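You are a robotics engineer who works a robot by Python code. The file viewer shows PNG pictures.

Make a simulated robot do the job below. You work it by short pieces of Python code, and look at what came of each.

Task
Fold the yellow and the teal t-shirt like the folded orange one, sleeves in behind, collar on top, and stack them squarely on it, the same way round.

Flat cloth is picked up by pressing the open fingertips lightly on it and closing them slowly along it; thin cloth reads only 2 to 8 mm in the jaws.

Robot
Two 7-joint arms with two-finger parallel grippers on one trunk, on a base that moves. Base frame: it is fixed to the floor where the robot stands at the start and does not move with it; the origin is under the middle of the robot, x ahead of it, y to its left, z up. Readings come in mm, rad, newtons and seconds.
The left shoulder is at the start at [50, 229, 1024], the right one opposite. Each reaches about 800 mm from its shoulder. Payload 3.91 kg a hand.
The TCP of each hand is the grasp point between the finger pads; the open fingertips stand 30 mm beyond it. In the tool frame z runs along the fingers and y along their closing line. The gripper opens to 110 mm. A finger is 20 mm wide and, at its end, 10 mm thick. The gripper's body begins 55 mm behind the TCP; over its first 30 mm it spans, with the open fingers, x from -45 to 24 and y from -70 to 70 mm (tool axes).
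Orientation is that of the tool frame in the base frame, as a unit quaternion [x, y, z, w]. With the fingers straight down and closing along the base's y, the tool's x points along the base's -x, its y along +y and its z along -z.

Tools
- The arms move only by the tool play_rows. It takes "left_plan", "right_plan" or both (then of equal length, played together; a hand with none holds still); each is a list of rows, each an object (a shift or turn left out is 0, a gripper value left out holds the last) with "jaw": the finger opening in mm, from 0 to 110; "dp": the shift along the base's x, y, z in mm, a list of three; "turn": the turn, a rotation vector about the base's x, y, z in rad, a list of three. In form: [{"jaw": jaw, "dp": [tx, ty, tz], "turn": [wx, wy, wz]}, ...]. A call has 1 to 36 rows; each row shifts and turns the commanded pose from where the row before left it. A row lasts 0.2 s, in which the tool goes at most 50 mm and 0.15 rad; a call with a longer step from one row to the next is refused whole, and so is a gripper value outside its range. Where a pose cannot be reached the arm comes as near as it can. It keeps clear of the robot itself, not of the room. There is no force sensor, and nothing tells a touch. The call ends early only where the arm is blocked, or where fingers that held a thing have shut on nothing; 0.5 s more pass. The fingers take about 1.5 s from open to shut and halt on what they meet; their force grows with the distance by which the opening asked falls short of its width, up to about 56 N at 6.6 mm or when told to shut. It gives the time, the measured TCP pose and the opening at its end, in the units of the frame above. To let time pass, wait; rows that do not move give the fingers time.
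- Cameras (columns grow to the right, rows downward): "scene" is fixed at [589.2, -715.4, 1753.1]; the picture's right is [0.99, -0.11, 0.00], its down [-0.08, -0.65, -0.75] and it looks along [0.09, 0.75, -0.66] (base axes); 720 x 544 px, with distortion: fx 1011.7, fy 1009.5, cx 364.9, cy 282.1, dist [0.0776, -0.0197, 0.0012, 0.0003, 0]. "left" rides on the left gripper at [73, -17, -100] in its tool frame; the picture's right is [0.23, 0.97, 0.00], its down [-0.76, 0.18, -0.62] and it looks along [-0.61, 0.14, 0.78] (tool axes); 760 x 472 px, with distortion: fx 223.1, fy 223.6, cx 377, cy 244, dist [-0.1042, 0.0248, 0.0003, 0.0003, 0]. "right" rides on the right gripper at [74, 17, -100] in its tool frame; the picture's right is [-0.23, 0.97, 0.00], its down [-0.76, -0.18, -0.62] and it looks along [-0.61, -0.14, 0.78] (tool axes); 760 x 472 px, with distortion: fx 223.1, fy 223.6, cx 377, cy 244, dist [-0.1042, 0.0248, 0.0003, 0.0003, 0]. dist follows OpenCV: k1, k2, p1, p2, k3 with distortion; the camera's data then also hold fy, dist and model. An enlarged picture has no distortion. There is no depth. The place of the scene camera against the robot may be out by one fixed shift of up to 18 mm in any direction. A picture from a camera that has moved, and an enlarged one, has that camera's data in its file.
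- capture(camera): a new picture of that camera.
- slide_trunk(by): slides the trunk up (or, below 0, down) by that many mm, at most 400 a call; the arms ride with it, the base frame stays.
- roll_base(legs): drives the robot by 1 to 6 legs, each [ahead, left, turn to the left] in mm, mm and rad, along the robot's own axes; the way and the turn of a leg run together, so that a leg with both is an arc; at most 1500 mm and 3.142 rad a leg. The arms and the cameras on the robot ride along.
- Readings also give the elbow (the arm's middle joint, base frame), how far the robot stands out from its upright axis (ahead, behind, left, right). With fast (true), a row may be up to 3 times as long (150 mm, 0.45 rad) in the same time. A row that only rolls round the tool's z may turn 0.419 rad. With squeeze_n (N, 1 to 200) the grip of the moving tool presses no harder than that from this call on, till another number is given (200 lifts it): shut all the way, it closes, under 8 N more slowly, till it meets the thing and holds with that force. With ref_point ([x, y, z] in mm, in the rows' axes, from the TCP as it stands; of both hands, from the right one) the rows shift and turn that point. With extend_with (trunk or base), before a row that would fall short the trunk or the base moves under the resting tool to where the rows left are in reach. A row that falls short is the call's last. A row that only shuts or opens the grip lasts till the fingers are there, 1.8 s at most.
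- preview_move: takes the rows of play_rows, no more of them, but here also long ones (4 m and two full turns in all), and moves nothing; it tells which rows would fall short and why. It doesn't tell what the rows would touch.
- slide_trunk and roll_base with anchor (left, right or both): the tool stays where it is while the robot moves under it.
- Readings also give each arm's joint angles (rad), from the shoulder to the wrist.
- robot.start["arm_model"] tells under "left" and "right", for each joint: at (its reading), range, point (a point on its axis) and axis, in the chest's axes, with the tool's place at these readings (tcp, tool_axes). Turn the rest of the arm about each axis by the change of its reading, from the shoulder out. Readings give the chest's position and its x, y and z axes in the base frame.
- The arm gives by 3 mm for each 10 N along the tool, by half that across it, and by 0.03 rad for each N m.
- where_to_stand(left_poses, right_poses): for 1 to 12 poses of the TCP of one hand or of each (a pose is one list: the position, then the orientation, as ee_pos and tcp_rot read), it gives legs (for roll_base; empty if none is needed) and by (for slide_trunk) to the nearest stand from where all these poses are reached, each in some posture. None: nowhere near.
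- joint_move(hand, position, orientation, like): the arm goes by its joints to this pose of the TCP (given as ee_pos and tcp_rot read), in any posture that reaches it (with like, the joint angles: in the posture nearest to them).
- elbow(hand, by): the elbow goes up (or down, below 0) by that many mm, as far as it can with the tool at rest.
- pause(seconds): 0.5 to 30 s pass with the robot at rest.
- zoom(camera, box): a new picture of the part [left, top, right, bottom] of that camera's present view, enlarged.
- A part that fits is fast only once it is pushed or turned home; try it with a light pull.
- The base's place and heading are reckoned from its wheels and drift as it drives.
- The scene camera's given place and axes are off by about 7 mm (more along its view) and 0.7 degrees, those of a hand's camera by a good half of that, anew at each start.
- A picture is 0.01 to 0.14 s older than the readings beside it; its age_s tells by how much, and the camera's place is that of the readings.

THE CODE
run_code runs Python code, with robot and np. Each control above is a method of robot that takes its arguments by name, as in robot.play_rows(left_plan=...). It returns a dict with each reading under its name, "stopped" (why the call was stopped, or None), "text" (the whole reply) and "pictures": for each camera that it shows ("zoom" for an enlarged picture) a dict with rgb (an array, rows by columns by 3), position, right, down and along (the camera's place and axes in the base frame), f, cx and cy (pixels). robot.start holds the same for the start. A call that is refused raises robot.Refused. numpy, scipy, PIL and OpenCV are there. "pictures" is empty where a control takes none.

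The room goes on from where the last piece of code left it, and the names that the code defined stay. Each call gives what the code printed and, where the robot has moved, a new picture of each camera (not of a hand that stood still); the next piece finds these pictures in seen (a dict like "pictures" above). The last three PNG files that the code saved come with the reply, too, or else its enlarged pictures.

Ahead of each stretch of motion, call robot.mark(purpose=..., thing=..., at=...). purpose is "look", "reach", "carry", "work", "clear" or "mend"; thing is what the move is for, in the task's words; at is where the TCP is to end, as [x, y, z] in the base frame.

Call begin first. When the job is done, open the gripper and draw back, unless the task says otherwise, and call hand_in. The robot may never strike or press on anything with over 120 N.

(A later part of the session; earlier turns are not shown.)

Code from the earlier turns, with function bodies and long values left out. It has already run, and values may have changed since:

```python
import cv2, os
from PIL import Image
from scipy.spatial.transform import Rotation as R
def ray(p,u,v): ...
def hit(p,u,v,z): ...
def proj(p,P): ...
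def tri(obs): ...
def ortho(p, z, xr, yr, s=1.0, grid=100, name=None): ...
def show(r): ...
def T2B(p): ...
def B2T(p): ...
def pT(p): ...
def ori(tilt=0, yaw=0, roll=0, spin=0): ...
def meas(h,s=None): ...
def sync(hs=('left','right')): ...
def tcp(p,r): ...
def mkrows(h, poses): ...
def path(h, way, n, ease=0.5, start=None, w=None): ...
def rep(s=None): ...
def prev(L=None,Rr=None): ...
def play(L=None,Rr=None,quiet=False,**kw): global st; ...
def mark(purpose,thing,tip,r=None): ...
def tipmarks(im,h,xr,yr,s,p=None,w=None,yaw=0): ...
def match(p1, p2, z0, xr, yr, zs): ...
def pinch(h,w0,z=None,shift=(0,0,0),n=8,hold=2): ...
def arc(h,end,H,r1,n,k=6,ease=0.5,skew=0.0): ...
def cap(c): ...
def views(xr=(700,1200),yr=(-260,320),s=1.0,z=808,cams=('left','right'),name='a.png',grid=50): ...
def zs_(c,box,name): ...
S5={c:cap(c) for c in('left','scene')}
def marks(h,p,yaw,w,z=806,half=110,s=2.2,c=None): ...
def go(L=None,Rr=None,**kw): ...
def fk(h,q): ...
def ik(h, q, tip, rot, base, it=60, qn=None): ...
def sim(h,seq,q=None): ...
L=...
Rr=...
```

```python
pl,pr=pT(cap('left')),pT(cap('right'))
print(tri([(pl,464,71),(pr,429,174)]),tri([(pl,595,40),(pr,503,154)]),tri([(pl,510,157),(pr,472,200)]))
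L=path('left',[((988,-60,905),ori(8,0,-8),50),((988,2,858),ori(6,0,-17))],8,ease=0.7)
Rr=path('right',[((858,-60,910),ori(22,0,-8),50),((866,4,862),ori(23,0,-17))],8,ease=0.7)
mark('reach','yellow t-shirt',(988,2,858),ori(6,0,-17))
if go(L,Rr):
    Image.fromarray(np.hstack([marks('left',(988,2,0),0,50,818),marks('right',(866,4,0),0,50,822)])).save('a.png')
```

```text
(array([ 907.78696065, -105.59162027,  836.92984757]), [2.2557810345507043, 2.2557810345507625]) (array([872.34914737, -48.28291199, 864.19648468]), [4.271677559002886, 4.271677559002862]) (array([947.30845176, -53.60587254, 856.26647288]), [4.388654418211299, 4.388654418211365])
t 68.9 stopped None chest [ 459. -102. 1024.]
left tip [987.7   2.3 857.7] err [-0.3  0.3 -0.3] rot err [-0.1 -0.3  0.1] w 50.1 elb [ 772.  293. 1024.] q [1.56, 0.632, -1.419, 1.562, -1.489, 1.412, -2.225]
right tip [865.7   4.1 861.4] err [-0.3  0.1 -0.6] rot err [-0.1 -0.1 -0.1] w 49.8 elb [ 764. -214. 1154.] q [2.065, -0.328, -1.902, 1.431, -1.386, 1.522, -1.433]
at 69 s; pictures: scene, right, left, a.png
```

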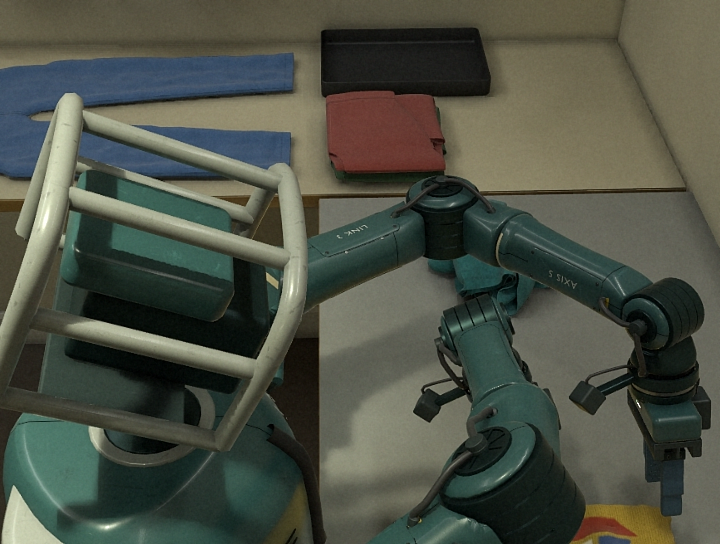

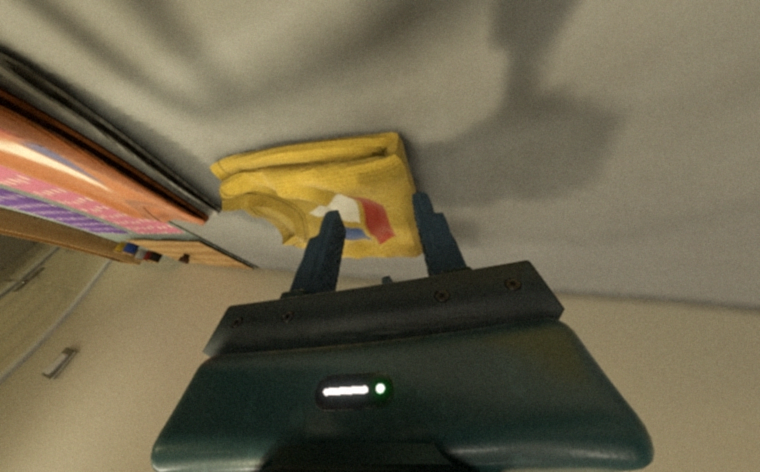

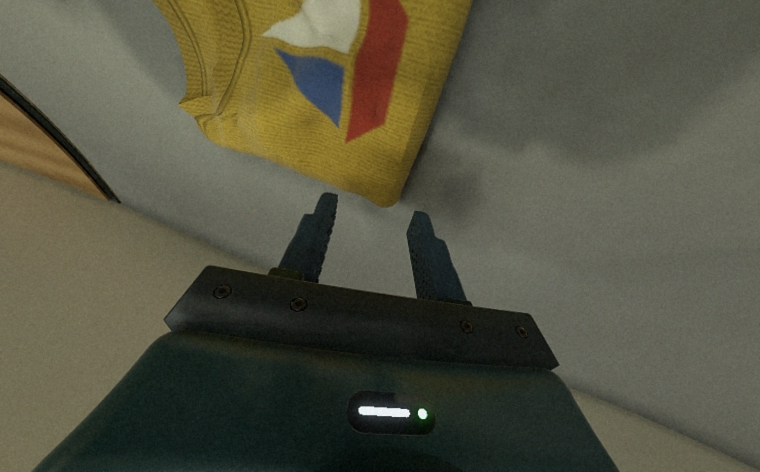

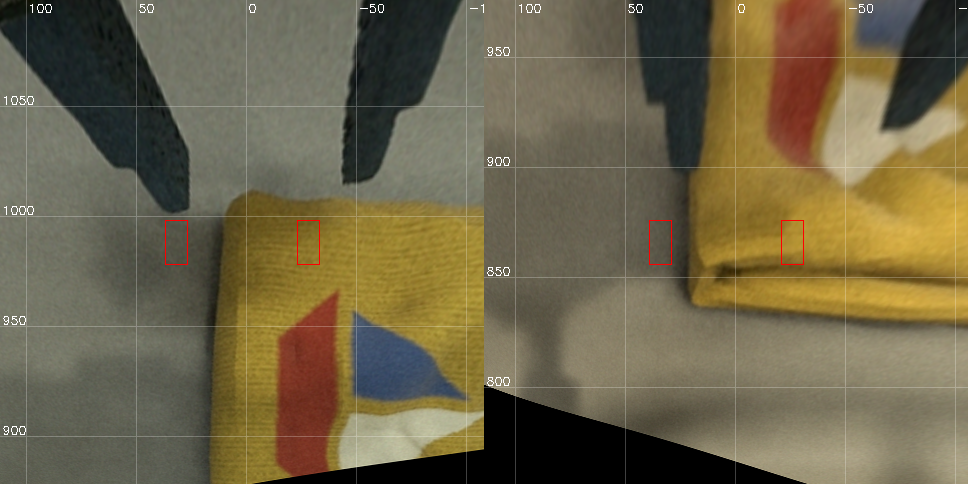

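```python
L=path('left',[((989,-3,830),ori(6,0,-17)),((989,-7,809),ori(6,0,-17))],5,ease=1)
Rr=path('right',[((865,6,836),ori(23,0,-17)),((865,2,815),ori(23,0,-17))],5,ease=1)
mark('reach','yellow t-shirt',(989,-7,809),ori(6,0,-17))
if go(L,Rr):
    if go(pinch('left',50,None,(0,-12,-1),n=7),pinch('right',50,None,(0,-12,-1),n=7)):
        zs_('left',[270,110,490,250],'b.png');zs_('right',[270,130,490,270],'c.png')
```

```text
t 70.3 stopped None chest [ 458. -102. 1024.]
left tip [989.2  -7.1 811. ] err [ 0.2 -0.1  2. ] rot err [-0.1 -0.5  0.1] w 50.0 elb [ 774.  288. 1003.] q [1.482, 0.613, -1.457, 1.559, -1.557, 1.33, -2.222]
right tip [865.4   2.9 816.9] err [0.4 0.9 1.9] rot err [ 0.3 -0.4 -0.1] w 49.8 elb [ 777. -212. 1124.] q [1.951, -0.337, -1.943, 1.45, -1.491, 1.494, -1.367]
t 72.3 stopped None chest [ 458. -102. 1024.]
left tip [989.2 -19.2 810.9] err [ 0.2 -0.2  2.9] rot err [-0.1 -0.  -0.1] w 7.6 elb [ 779.  280. 1002.] q [1.484, 0.579, -1.457, 1.541, -1.557, 1.332, -2.206]
right tip [865.3  -9.3 816.3] err [0.3 0.7 2.3] rot err [ 0.  -0.2  0.1] w 7.8 elb [ 780. -222. 1127.] q [1.958, -0.302, -1.948, 1.497, -1.494, 1.487, -1.361]
at 73 s; pictures: scene, right, left, b.png, c.png
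```

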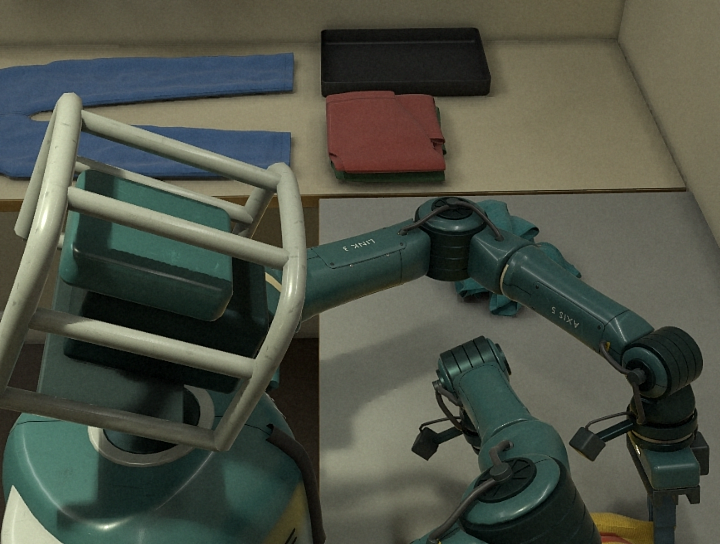

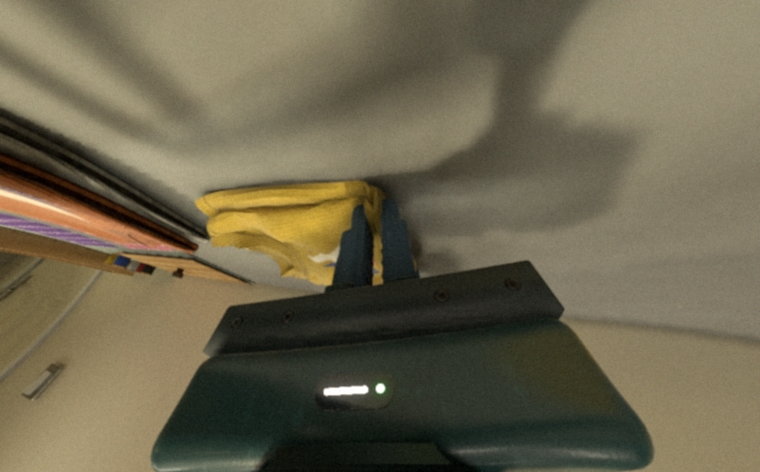

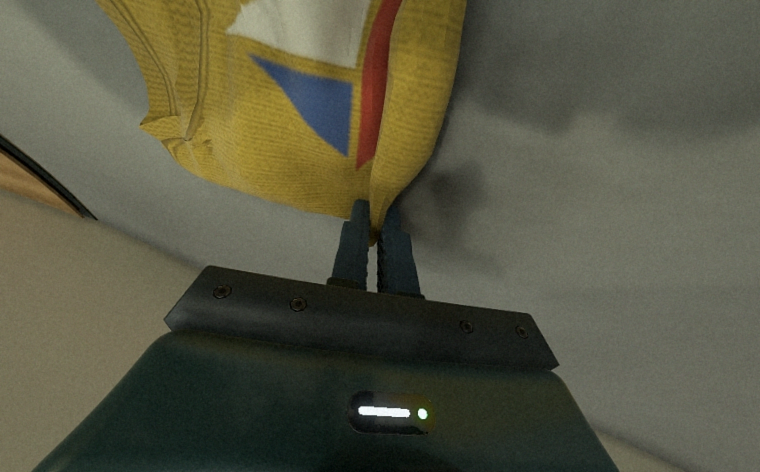

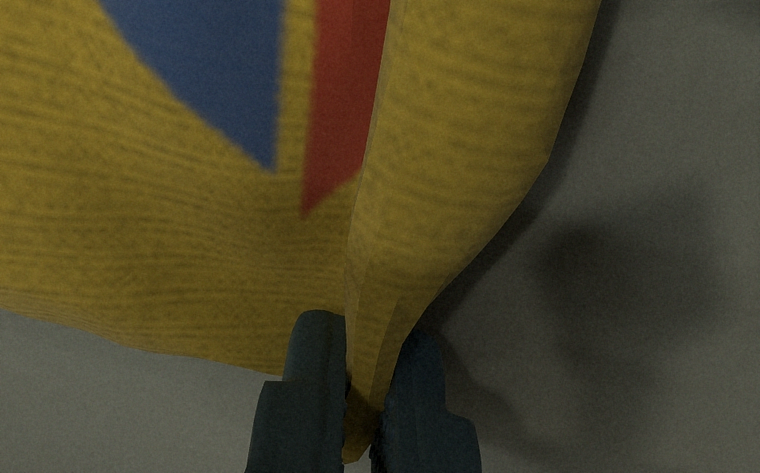

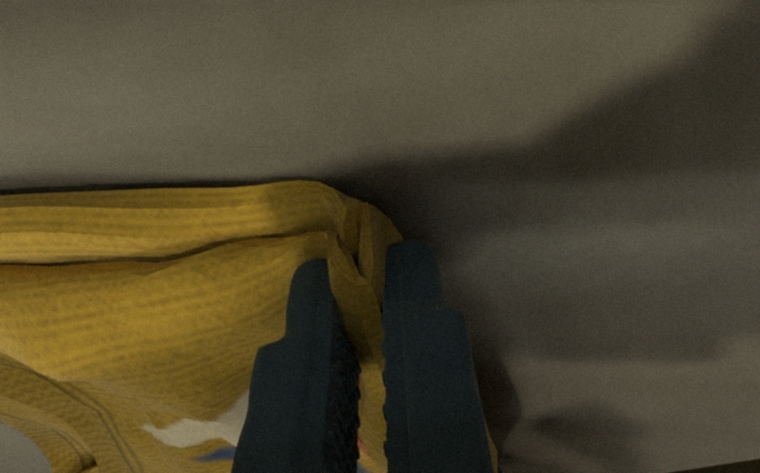

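```python
def pair(C,yaw,roll,half=62.3,off=-4.6,tl=6,tr=23,dz=5.5):
    d=R.from_euler('z',np.radians(yaw+off)).apply([half,0,0]);C=np.array(C,float)
    return (C+d,ori(tl,yaw,roll)),(C-d+[0,0,dz],ori(tr,yaw,roll))
B1=(458,-102,0,1024);B1h=(458,-102,0,1134);B2=(360,-390,0,1134)
seq=[((915,-110,955),0,-10,B1),((915,-110,1065),0,-10,B1h),((817,-398,1065),0,-10,B2),((860,-380,1065),45,-20,B2),((900,-365,1040),85,-25,B2),((820,-355,940),85,-28,B2),((727,-345,850),85,-32,B2)]
sim('left',[pair(*s[:3])[0]+(s[3],) for s in seq]);sim('right',[pair(*s[:3])[1]+(s[3],) for s in seq])
```

```text
left [ 977. -115.  955.] [ 2.16  0.16 -2.    1.29 -0.91  1.27 -2.19] 0.0 0.0 [ 769.  160. 1189.]
left [ 977. -115. 1065.] [ 2.16  0.16 -2.    1.29 -0.9   1.27 -2.2 ] 0.0 0.0 [ 769.  159. 1299.]
left [ 879. -403. 1065.] [ 2.16  0.16 -2.    1.29 -0.9   1.27 -2.2 ] 0.0 0.0 [ 671. -129. 1299.]
left [ 907. -340. 1065.] [ 2.22  0.36 -2.06  1.51 -1.13  1.09 -1.37] 0.0 0.0 [ 652.  -68. 1305.]
left [ 910. -304. 1040.] [ 2.19  0.36 -2.06  1.63 -1.44  1.2  -0.49] 0.0 0.0 [ 657.  -68. 1298.]
left [ 830. -294.  940.] [ 2.08  0.45 -2.13  2.07 -1.84  1.14 -0.02] 0.0 0.0 [ 665.  -41. 1265.]
left [ 737. -284.  850.] [ 1.87  0.39 -2.27  2.37 -2.32  1.29  0.5 ] 0.0 0.0 [ 694.  -58. 1208.]
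right [ 853. -105.  960.] [ 2.3   0.15 -1.8   1.87 -1.29  1.48 -1.5 ] 0.0 0.0 [ 742. -359. 1227.]
right [ 853. -105. 1070.] [ 2.31  0.15 -1.82  1.87 -1.28  1.47 -1.5 ] 0.0 0.0 [ 739. -358. 1340.]
right [ 755. -393. 1070.] [ 2.31  0.15 -1.82  1.87 -1.28  1.47 -1.5 ] 0.0 0.0 [ 641. -646. 1340.]
right [ 813. -420. 1070.] [ 2.29  0.36 -1.89  1.96 -1.5   1.25 -2.29] 0.0 0.0 [ 638. -711. 1324.]
right [ 890. -426. 1046.] [ 2.06  0.54 -1.88  1.8  -1.53  0.96 -3.  ] 0.2 0.233 [ 655. -763. 1259.]
right [ 810. -416.  946.] [ 2.08  0.48 -2.13  2.17 -2.05  0.82 -2.6 ] 0.0 0.0 [ 662. -748. 1262.]
right [ 717. -406.  856.] [ 1.81  0.29 -2.24  2.39 -2.61  1.17 -2.04] 0.0 0.0 [ 706. -692. 1195.]
at 73 s; pictures: none, as the robot has not moved
```

```python
a1,b1=pair((922,-45,850),0,-15);a2,b2=pair((915,-105,940),0,-12)
L=path('left',[a1,a2],8,ease=0.6);Rr=path('right',[b1,b2],8,ease=0.6)
mark('carry','yellow t-shirt',(900,-304,1040),ori(6,85,-25))
if go(L,Rr,quiet=True):
    st=robot.slide_trunk(by=135);sync();rep()
    zs_('right',[250,60,510,260],'b.png');zs_('left',[250,0,510,260],'c.png')
```

```text
t 76.7 stopped None chest [ 458. -102. 1160.]
left tip [ 976.8 -109.8 1074.1] err [0. 0. 0.] rot err [0. 0. 0.] w 7.4 elb [ 809.  188. 1215.] q [1.74, 0.265, -1.403, 1.349, -1.456, 1.58, -2.04]
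right tip [ 853.  -100.1 1079.8] err [0. 0. 0.] rot err [0. 0. 0.] w 7.7 elb [ 762. -350. 1339.] q [2.196, 0.12, -1.752, 1.855, -1.374, 1.567, -1.45]
at 77 s; pictures: scene, right, left, b.png, c.png
```

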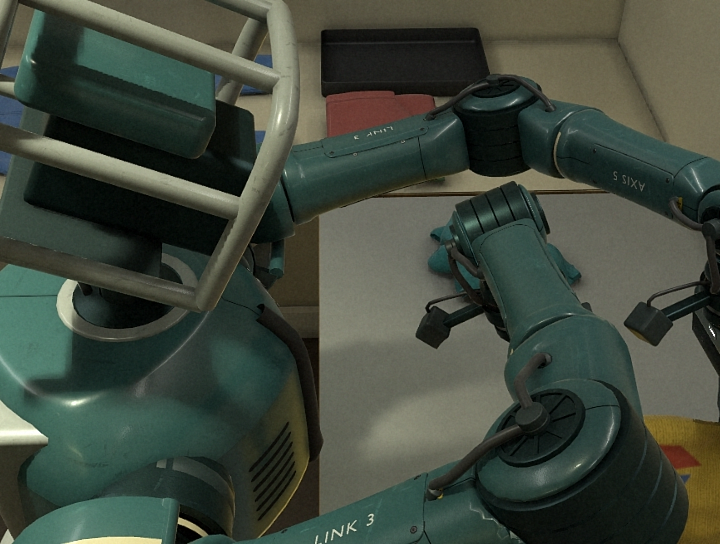

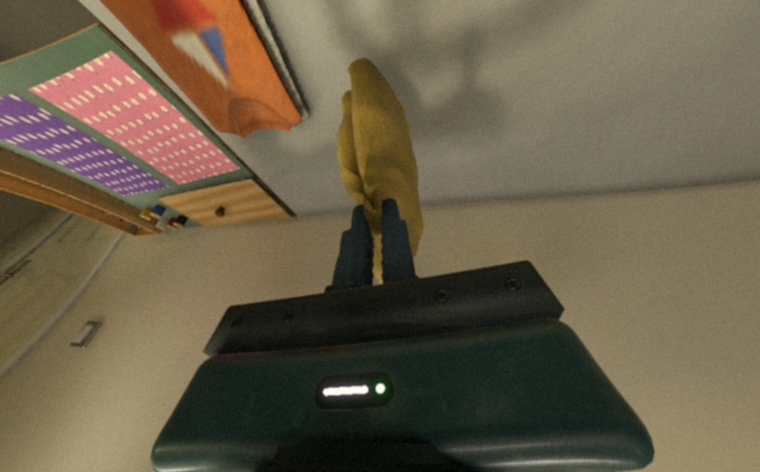

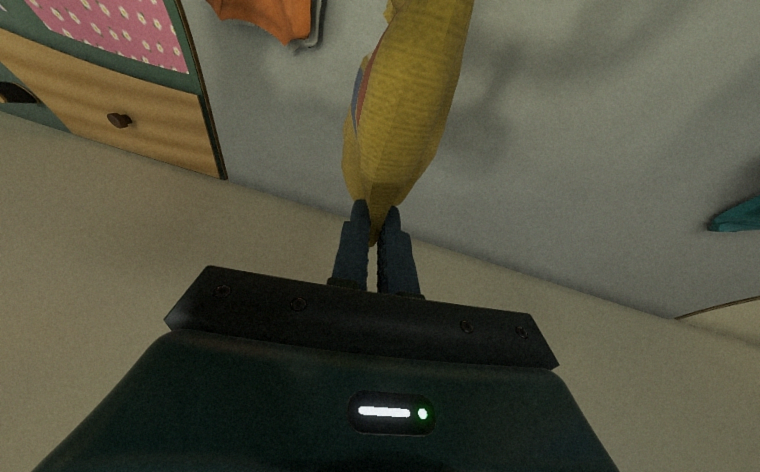

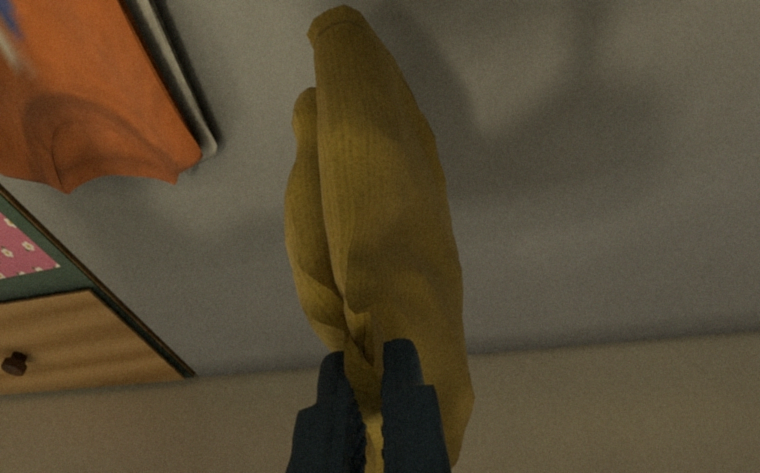

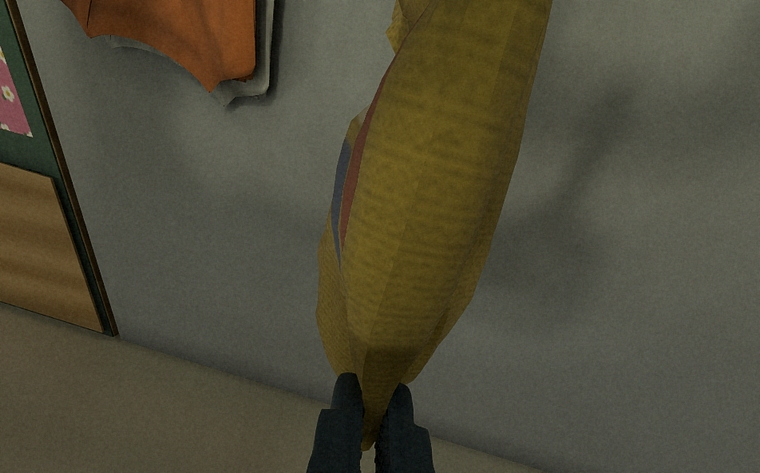

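```python
def hitp(p,u,v,n,d):
    r=ray(p,u,v);o=np.array(p['position']);n=np.array(n,float);return o+r*(d-n@o)/(n@r)
pr=pT(cap('right'));print([hitp(pr,358,60,(1,0,0),d).round() for d in(830,840,850)])
st=robot.roll_base(legs=[[-95,-288,0]]);sync();rep()
def pair2(C,yaw,roll,ry=0,**k):
    a,b=pair(C,yaw,roll,**k);return a,(b[0],R.from_euler('z',np.radians(ry))*b[1])
a1,b1=pair2((858,-380,1072),43,-20,-6);a2,b2=pair2((895,-364,1062),85,-28,-14)
L=path('left',[a1,a2],14,ease=0.3);Rr=path('right',[b1,b2],14,ease=0.3)
if go(L,Rr):
    views(xr=(640,1000),yr=(-520,-180),s=1.6,z=832,cams=('left','right'))
```

```text
[array([ 830., -132.,  900.]), array([ 840., -140.,  872.]), array([ 850., -148.,  843.])]
t 80.7 stopped None chest [ 363. -383. 1160.]
left tip [ 881.8 -392.5 1074.7] err [0. 0. 0.] rot err [0. 0. 0.] w 7.4 elb [ 713.  -95. 1215.] q [1.74, 0.264, -1.401, 1.349, -1.456, 1.58, -2.04]
right tip [ 757.7 -382.3 1080.7] err [0. 0. 0.] rot err [0. 0. 0.] w 7.7 elb [ 665. -632. 1339.] q [2.197, 0.12, -1.751, 1.855, -1.372, 1.569, -1.45]
t 83.9 stopped None chest [ 363. -384. 1159.]
left tip [ 905.4 -302.6 1062. ] err [-0. -0. -0.] rot err [-0.3  0.2 -0.1] w 6.9 elb [ 694.  -35. 1218.] q [1.775, 0.468, -1.522, 1.716, -1.854, 1.574, -0.445]
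right tip [ 884.5 -426.1 1067.4] err [-0.1 -0.7 -0.1] rot err [ 0.  -0.3 -0.1] w 7.1 elb [ 664. -747. 1282.] q [2.039, 0.501, -1.833, 1.89, -1.768, 1.126, -2.803]
at 84 s; pictures: scene, right, left, a.png
```

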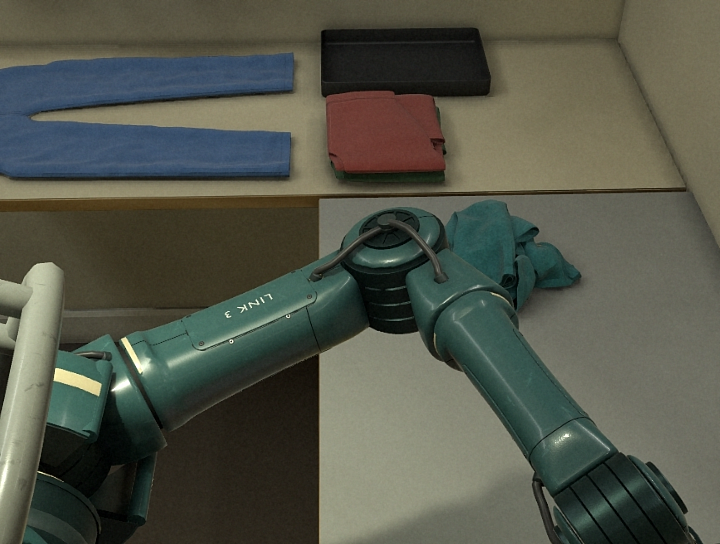

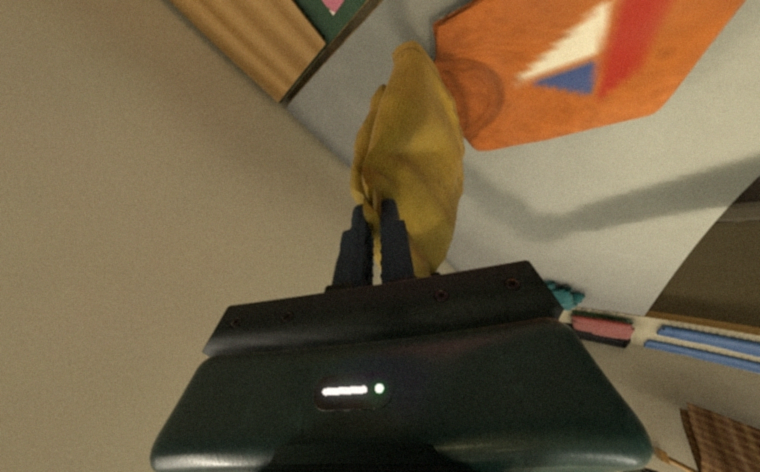

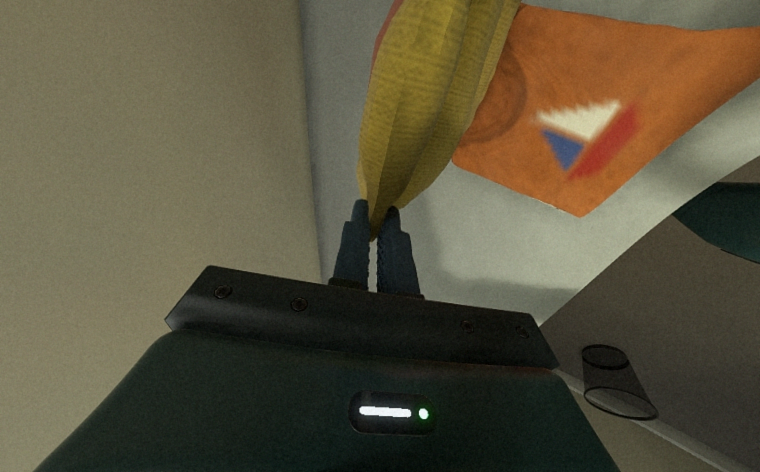

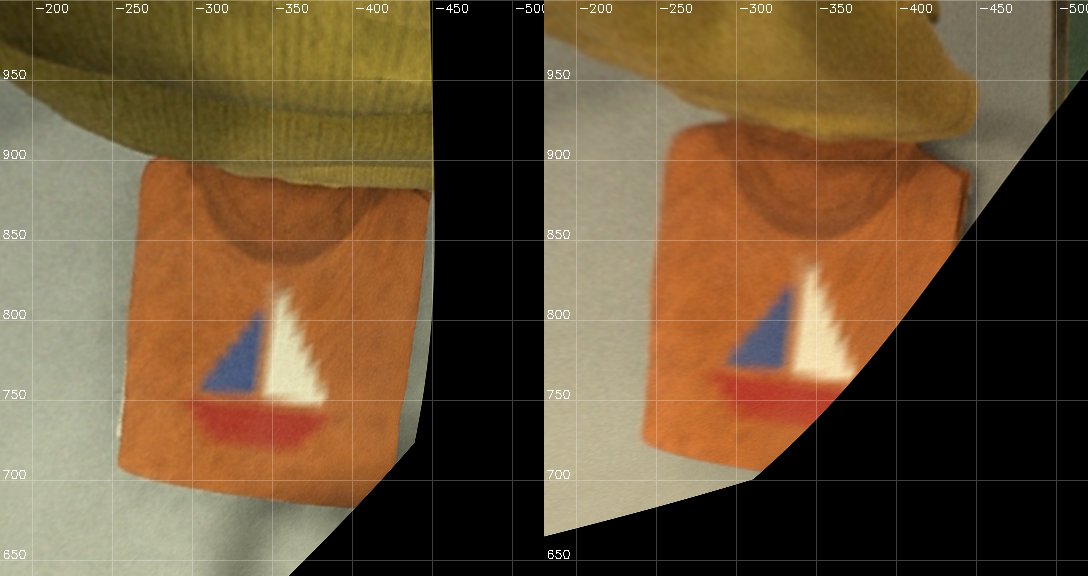

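```python
ax=np.array([np.cos(np.radians(-6.5)),np.sin(np.radians(-6.5)),0]);N0=np.array([703,-337,0.])
def onstack(s,z): return N0+ax*s+[0,0,z]
W=[(onstack(196,1028),85,-28,-14),(onstack(172,998),85,-28,-13),(onstack(110,935),85,-30,-8),(onstack(58,872),85,-32,-2),(onstack(34,848),85,-32,0)]
L=path('left',[pair2(*w)[0] for w in W],18,ease=0.6);Rr=path('right',[pair2(*w)[1] for w in W],18,ease=0.6)
mark('carry','yellow t-shirt',*L[-1][:2])
if go(L,Rr):
    views(xr=(640,1000),yr=(-520,-180),s=1.6,z=845,cams=('left','right'))
```

```text
t 88.0 stopped None chest [ 362. -384. 1160.]
left tip [ 748.2 -281.   851.4] err [ 1.  -1.5  3.4] rot err [-0.3 -0.5  0.1] w 7.3 elb [ 6.780e+02 -1.000e+00  1.106e+03] q [1.393, 0.585, -1.906, 2.313, -2.529, 1.557, 0.18]
right tip [ 727.7 -402.4  856.7] err [ 1.3 -0.1  3.2] rot err [ 0.1 -0.8 -0.2] w 7.1 elb [ 704. -717. 1154.] q [1.59, 0.391, -2.15, 2.335, -2.712, 1.248, -2.21]
at 88 s; pictures: scene, right, left, a.png
```

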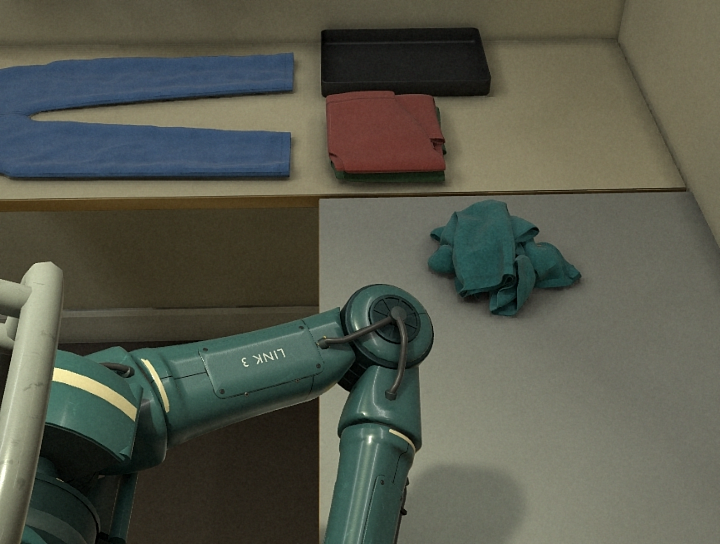

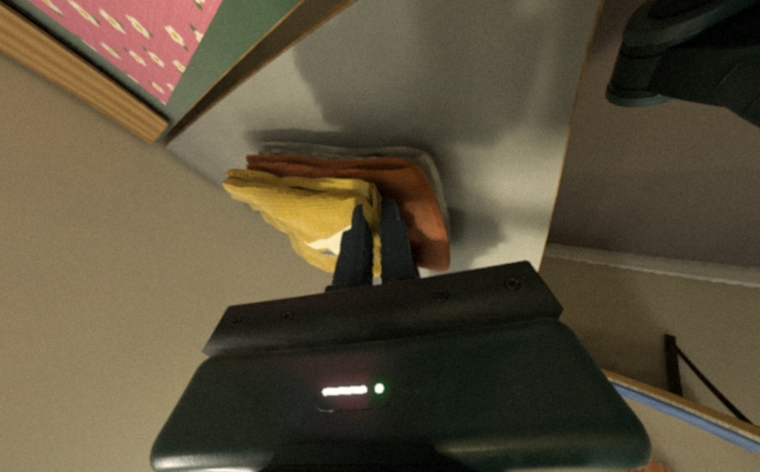

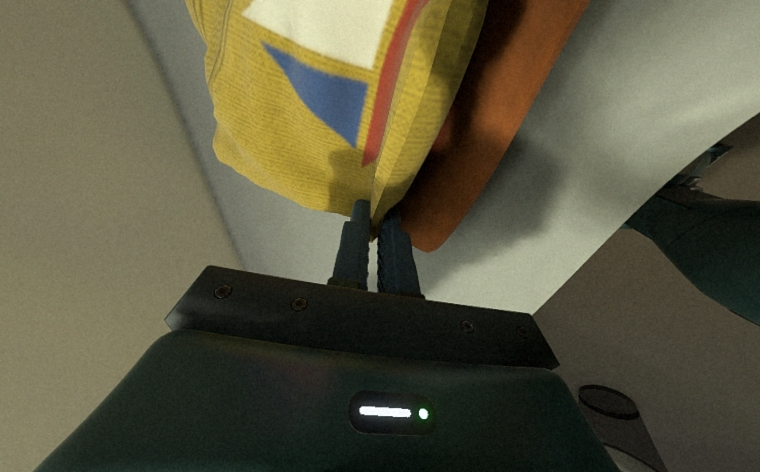

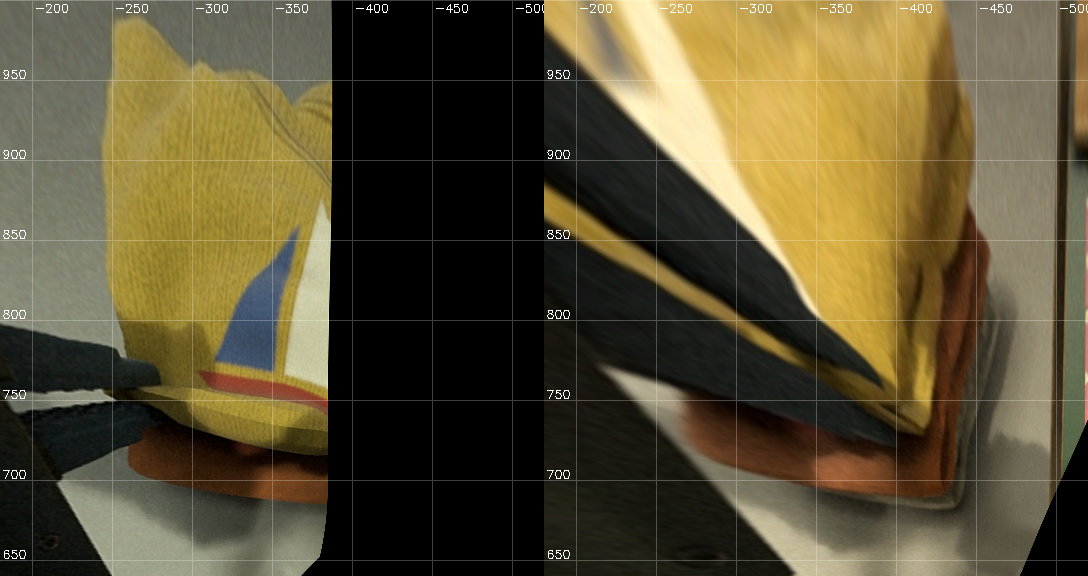

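```python
def both(ws,n,**k):
    L=path('left',[pair2(*w[:4])[0]+tuple(w[4:]) for w in ws],n,start=k.get('sl'),ease=k.get('ease',0.4),w=k.get('w'))
    Rr=path('right',[pair2(*w[:4])[1]+tuple(w[4:]) for w in ws],n,start=k.get('sr'),ease=k.get('ease',0.4),w=k.get('w'))
    return L,Rr
L,Rr=both([(onstack(29,857),85,-32,0)],2,ease=0)
L+=[(L[-1][0]+[0,0,2],L[-1][1],22),(L[-1][0]+[0,0,3],L[-1][1],None)];Rr+=[(Rr[-1][0]+[0,0,2],Rr[-1][1],22),(Rr[-1][0]+[0,0,3],Rr[-1][1],None)]
l,r_=both([(onstack(5,862),85,-27,0),(onstack(-18,872),85,-20,0),(onstack(-25,905),80,-12,0,44),(onstack(10,985),62,-8,0)],13,sl=L[-1][:2],sr=Rr[-1][:2],w=[.22,.44,.66,1])
mark('clear','yellow t-shirt',*l[-1][:2])
if go(L+l,Rr+r_):
    views(xr=(640,1000),yr=(-520,-180),s=1.6,z=855,cams=('left','right'))
```

```text
t 91.9 stopped None chest [ 363. -384. 1159.]
left tip [ 746.3 -285.9  985.9] err [-0.2 -0.3  0.9] rot err [-0.4 -0.1  0. ] w 44.0 elb [ 676.    8. 1187.] q [1.676, 0.623, -1.525, 2.145, -1.616, 1.627, -0.541]
right tip [ 678.3 -391.1  990.4] err [-1.1 -0.5 -0.1] rot err [-0.2 -0.1  0. ] w 44.1 elb [ 677. -736. 1261.] q [1.95, 0.464, -1.756, 2.398, -1.761, 1.168, -2.192]
at 92 s; pictures: scene, right, left, a.png
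```

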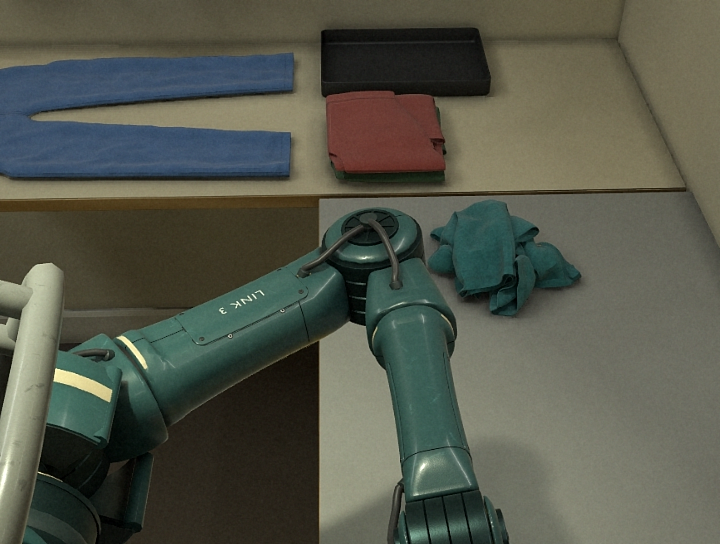

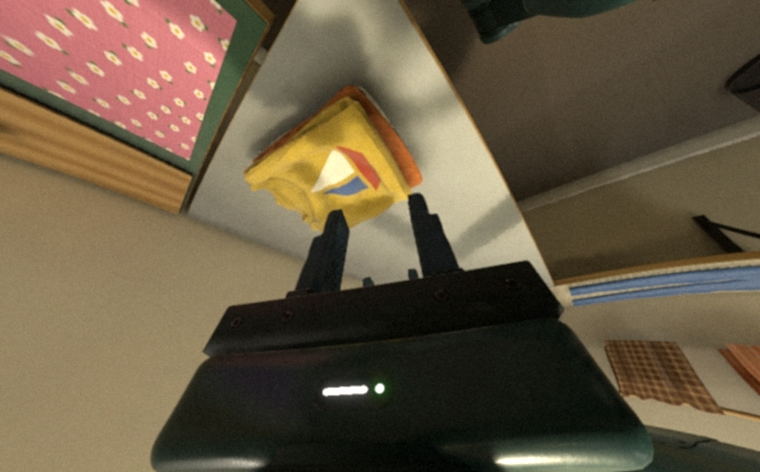

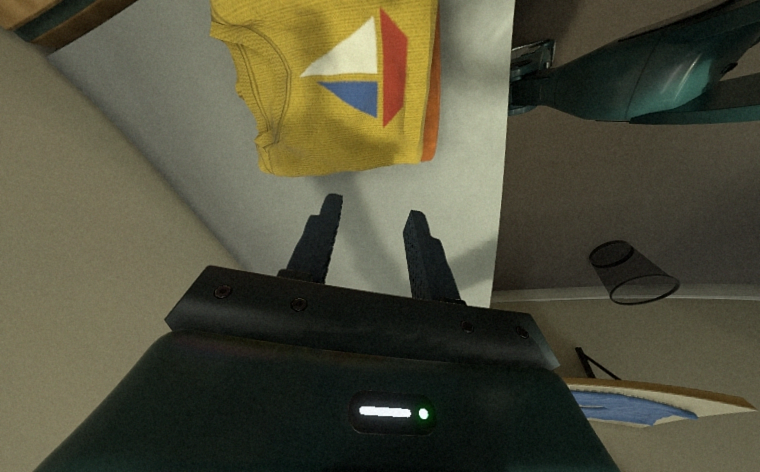

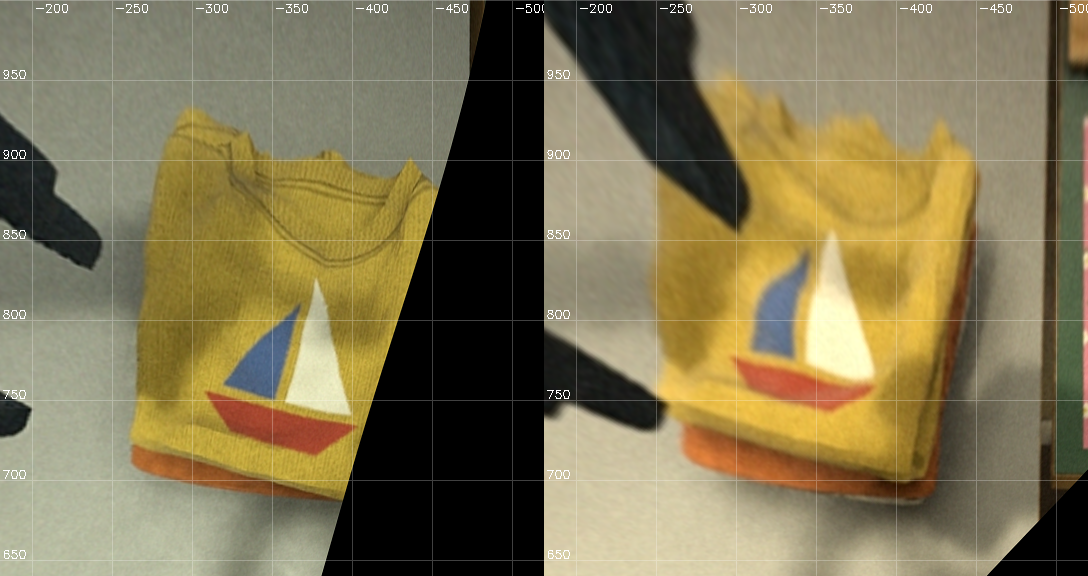

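```python
rep()
zA=zs_('left',[190,0,460,200],'b.png');zB=zs_('right',[230,70,440,240],'c.png')
pl,pr=pT(cap('left')),pT(cap('right'))
for n,a,b in[('sail top',(300,76),(311,192)),('hull R',(380,8),(337,146)),('hull L',(384,128),(377,189)),('blue tip',(316,83),(325,193))]:
    print(n,tri([(pl,*a),(pr,*b)]))
```

```text
t 91.9 stopped None chest [ 363. -384. 1159.]
left tip [ 746.3 -285.9  985.9] err [-0.2 -0.3  0.9] rot err [-0.4 -0.1  0. ] w 44.0 elb [ 676.    8. 1187.] q [1.676, 0.623, -1.525, 2.145, -1.616, 1.627, -0.541]
right tip [ 678.3 -391.1  990.4] err [-1.1 -0.5 -0.1] rot err [-0.2 -0.1  0. ] w 44.1 elb [ 677. -736. 1261.] q [1.95, 0.464, -1.756, 2.398, -1.761, 1.168, -2.192]
sail top (array([ 810.623849  , -377.17735786,  891.05795147]), [3.0264147021036436, 3.0264147021037444])
hull R (array([ 731.15751093, -398.28856757,  888.66315112]), [1.949739189662474, 1.9497391896626173])
hull L (array([ 752.0923137 , -314.58206259,  879.64757579]), [3.236787960653369, 3.236787960653252])
blue tip (array([ 795.83011231, -366.72805939,  894.84176621]), [1.4004022960467297, 1.4004022960466018])
at 92 s; pictures: b.png, c.png
```

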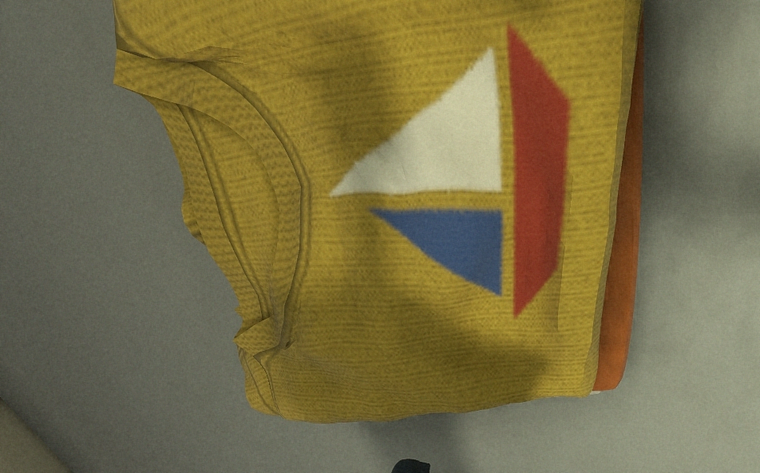

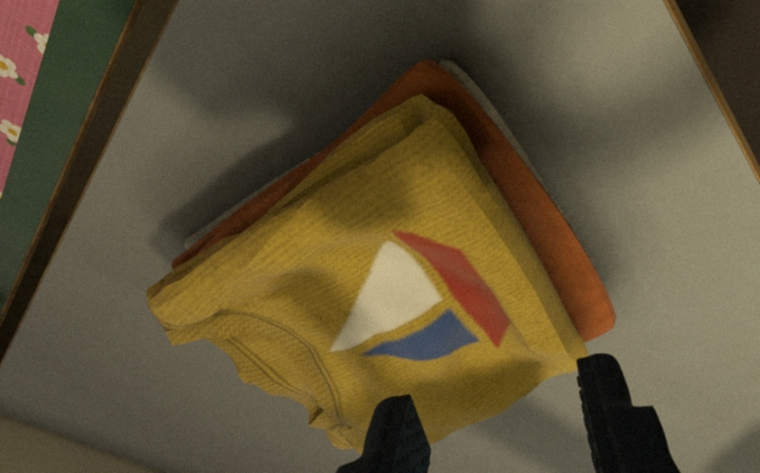

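```python
print('basket',hit(pl,611,253,0).round(),hit(pl,590,256,0).round(),hit(pl,633,250,0).round())
zT=zs_('scene',[420,190,595,325],'b.png')
im=zT['rgb'].astype(float);im=np.clip(255*(im/150)**0.8,0,255).astype(np.uint8)
Image.fromarray(cv2.resize(im,None,fx=1.5,fy=1.5,interpolation=cv2.INTER_CUBIC)).save('b.png')
```

```text
basket [-303.  838.    0.] [-190.  851.    0.] [-412.  825.    0.]
at 92 s; pictures: b.png
```

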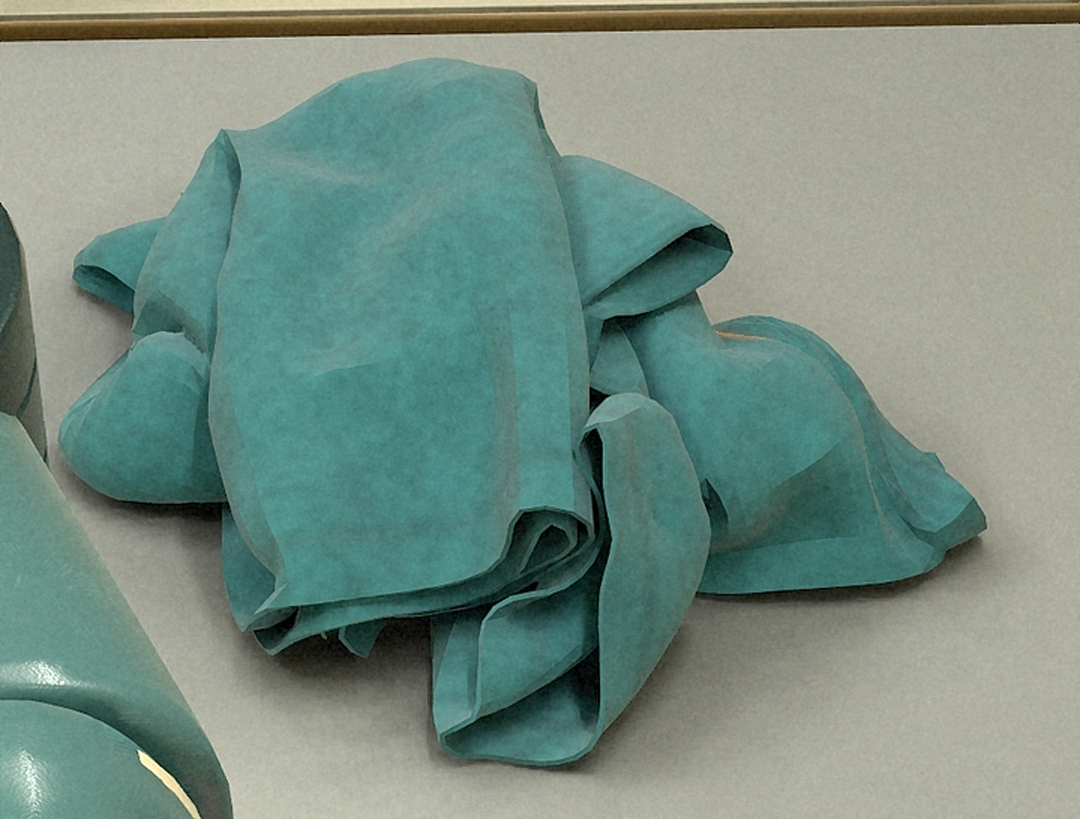

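```python
mark('reach','teal t-shirt',(860,440,990),ori(0))
st=robot.roll_base(legs=[[30,690,0]]);sync();rep();print(st['robot x, y, heading'])
L=path('left',[((850,470,990),ori(0,15,0),50)],9,ease=0.5)
Rr=path('right',[((850,250,960),ori(0,35,12),50)],9,ease=0.5)
if go(L,Rr): pass
```

```text
t 98.6 stopped None chest [ 398.  317. 1159.]
left tip [781.1 415.  985.7] err [0. 0. 0.] rot err [0. 0. 0.] w 44.0 elb [ 712.  710. 1187.] q [1.674, 0.623, -1.527, 2.147, -1.62, 1.627, -0.539]
right tip [713.4 309.8 990.7] err [0. 0. 0.] rot err [0. 0. 0.] w 44.1 elb [ 713.  -35. 1261.] q [1.95, 0.464, -1.756, 2.396, -1.761, 1.168, -2.194]
[420.8, 286.9, -0.081]
t 100.8 stopped None chest [ 398.  317. 1159.]
left tip [850.  470.3 989.4] err [ 0.   0.3 -0.6] rot err [-0.2 -0.   0.1] w 50.0 elb [ 699.  729. 1177.] q [1.635, 0.7, -1.494, 1.796, -1.494, 1.672, -1.768]
right tip [849.8 251.2 960. ] err [-0.2  1.2  0. ] rot err [-0.1 -0.1  0.1] w 50.1 elb [ 724.  -43. 1211.] q [1.772, 0.494, -1.789, 1.63, -1.211, 1.344, -2.686]
at 101 s; pictures: scene, right, left
```

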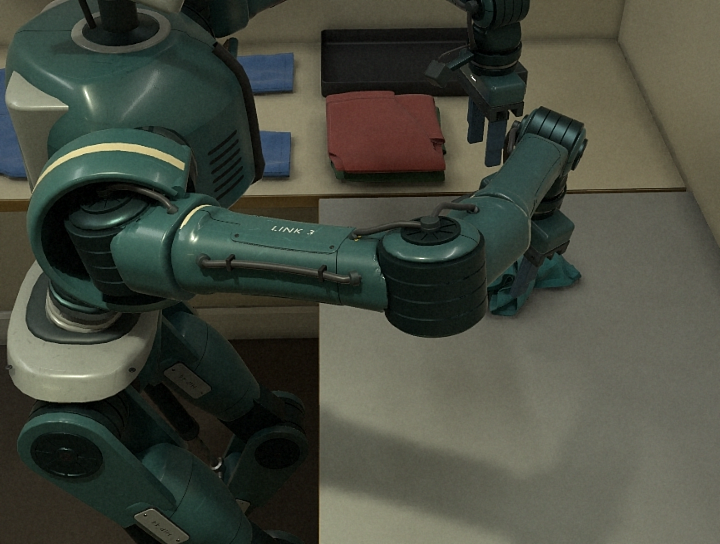

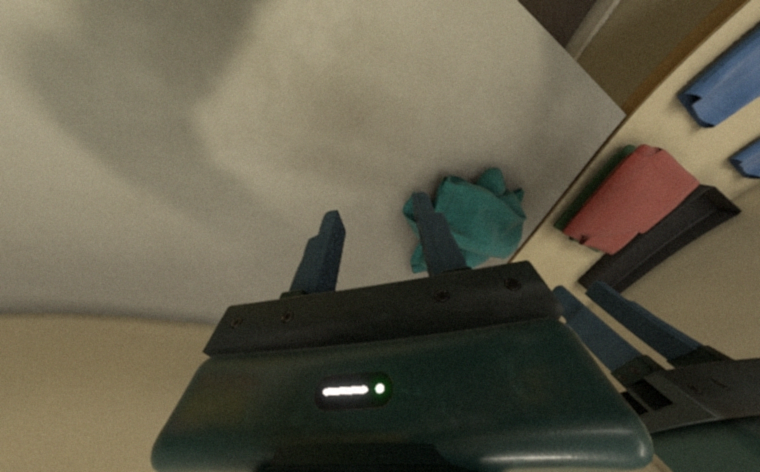

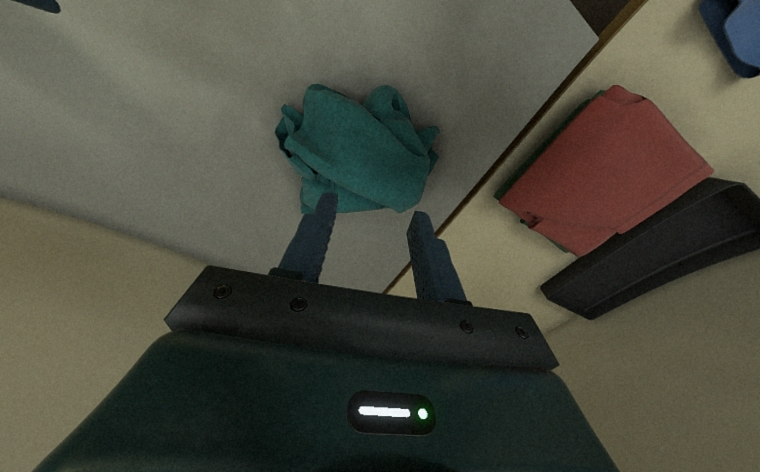

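```python
def enh(rgb,top=None,k=1.4,g=0.8):
    im=rgb.astype(float);top=top or np.percentile(im[...,1],99.5)
    im=np.clip(255*(im/top)**g,0,255).astype(np.uint8)
    return cv2.resize(im,None,fx=k,fy=k,interpolation=cv2.INTER_CUBIC) if k!=1 else im
def ze(c,box,name,k=1.0,top=None):
    z=robot.zoom(camera=c,box=box)['pictures']['zoom'];Image.fromarray(enh(z['rgb'],top,k)).save(name);return pT(z)
zL=ze('left',[255,75,455,220],'a.png',1.4);zR=ze('right',[385,155,545,280],'b.png',1.4)
Image.fromarray(enh(S5['left']['rgb'][130:310,520:760],k=4)).save('c.png')
```

```text
at 101 s; pictures: a.png, b.png, c.png
```

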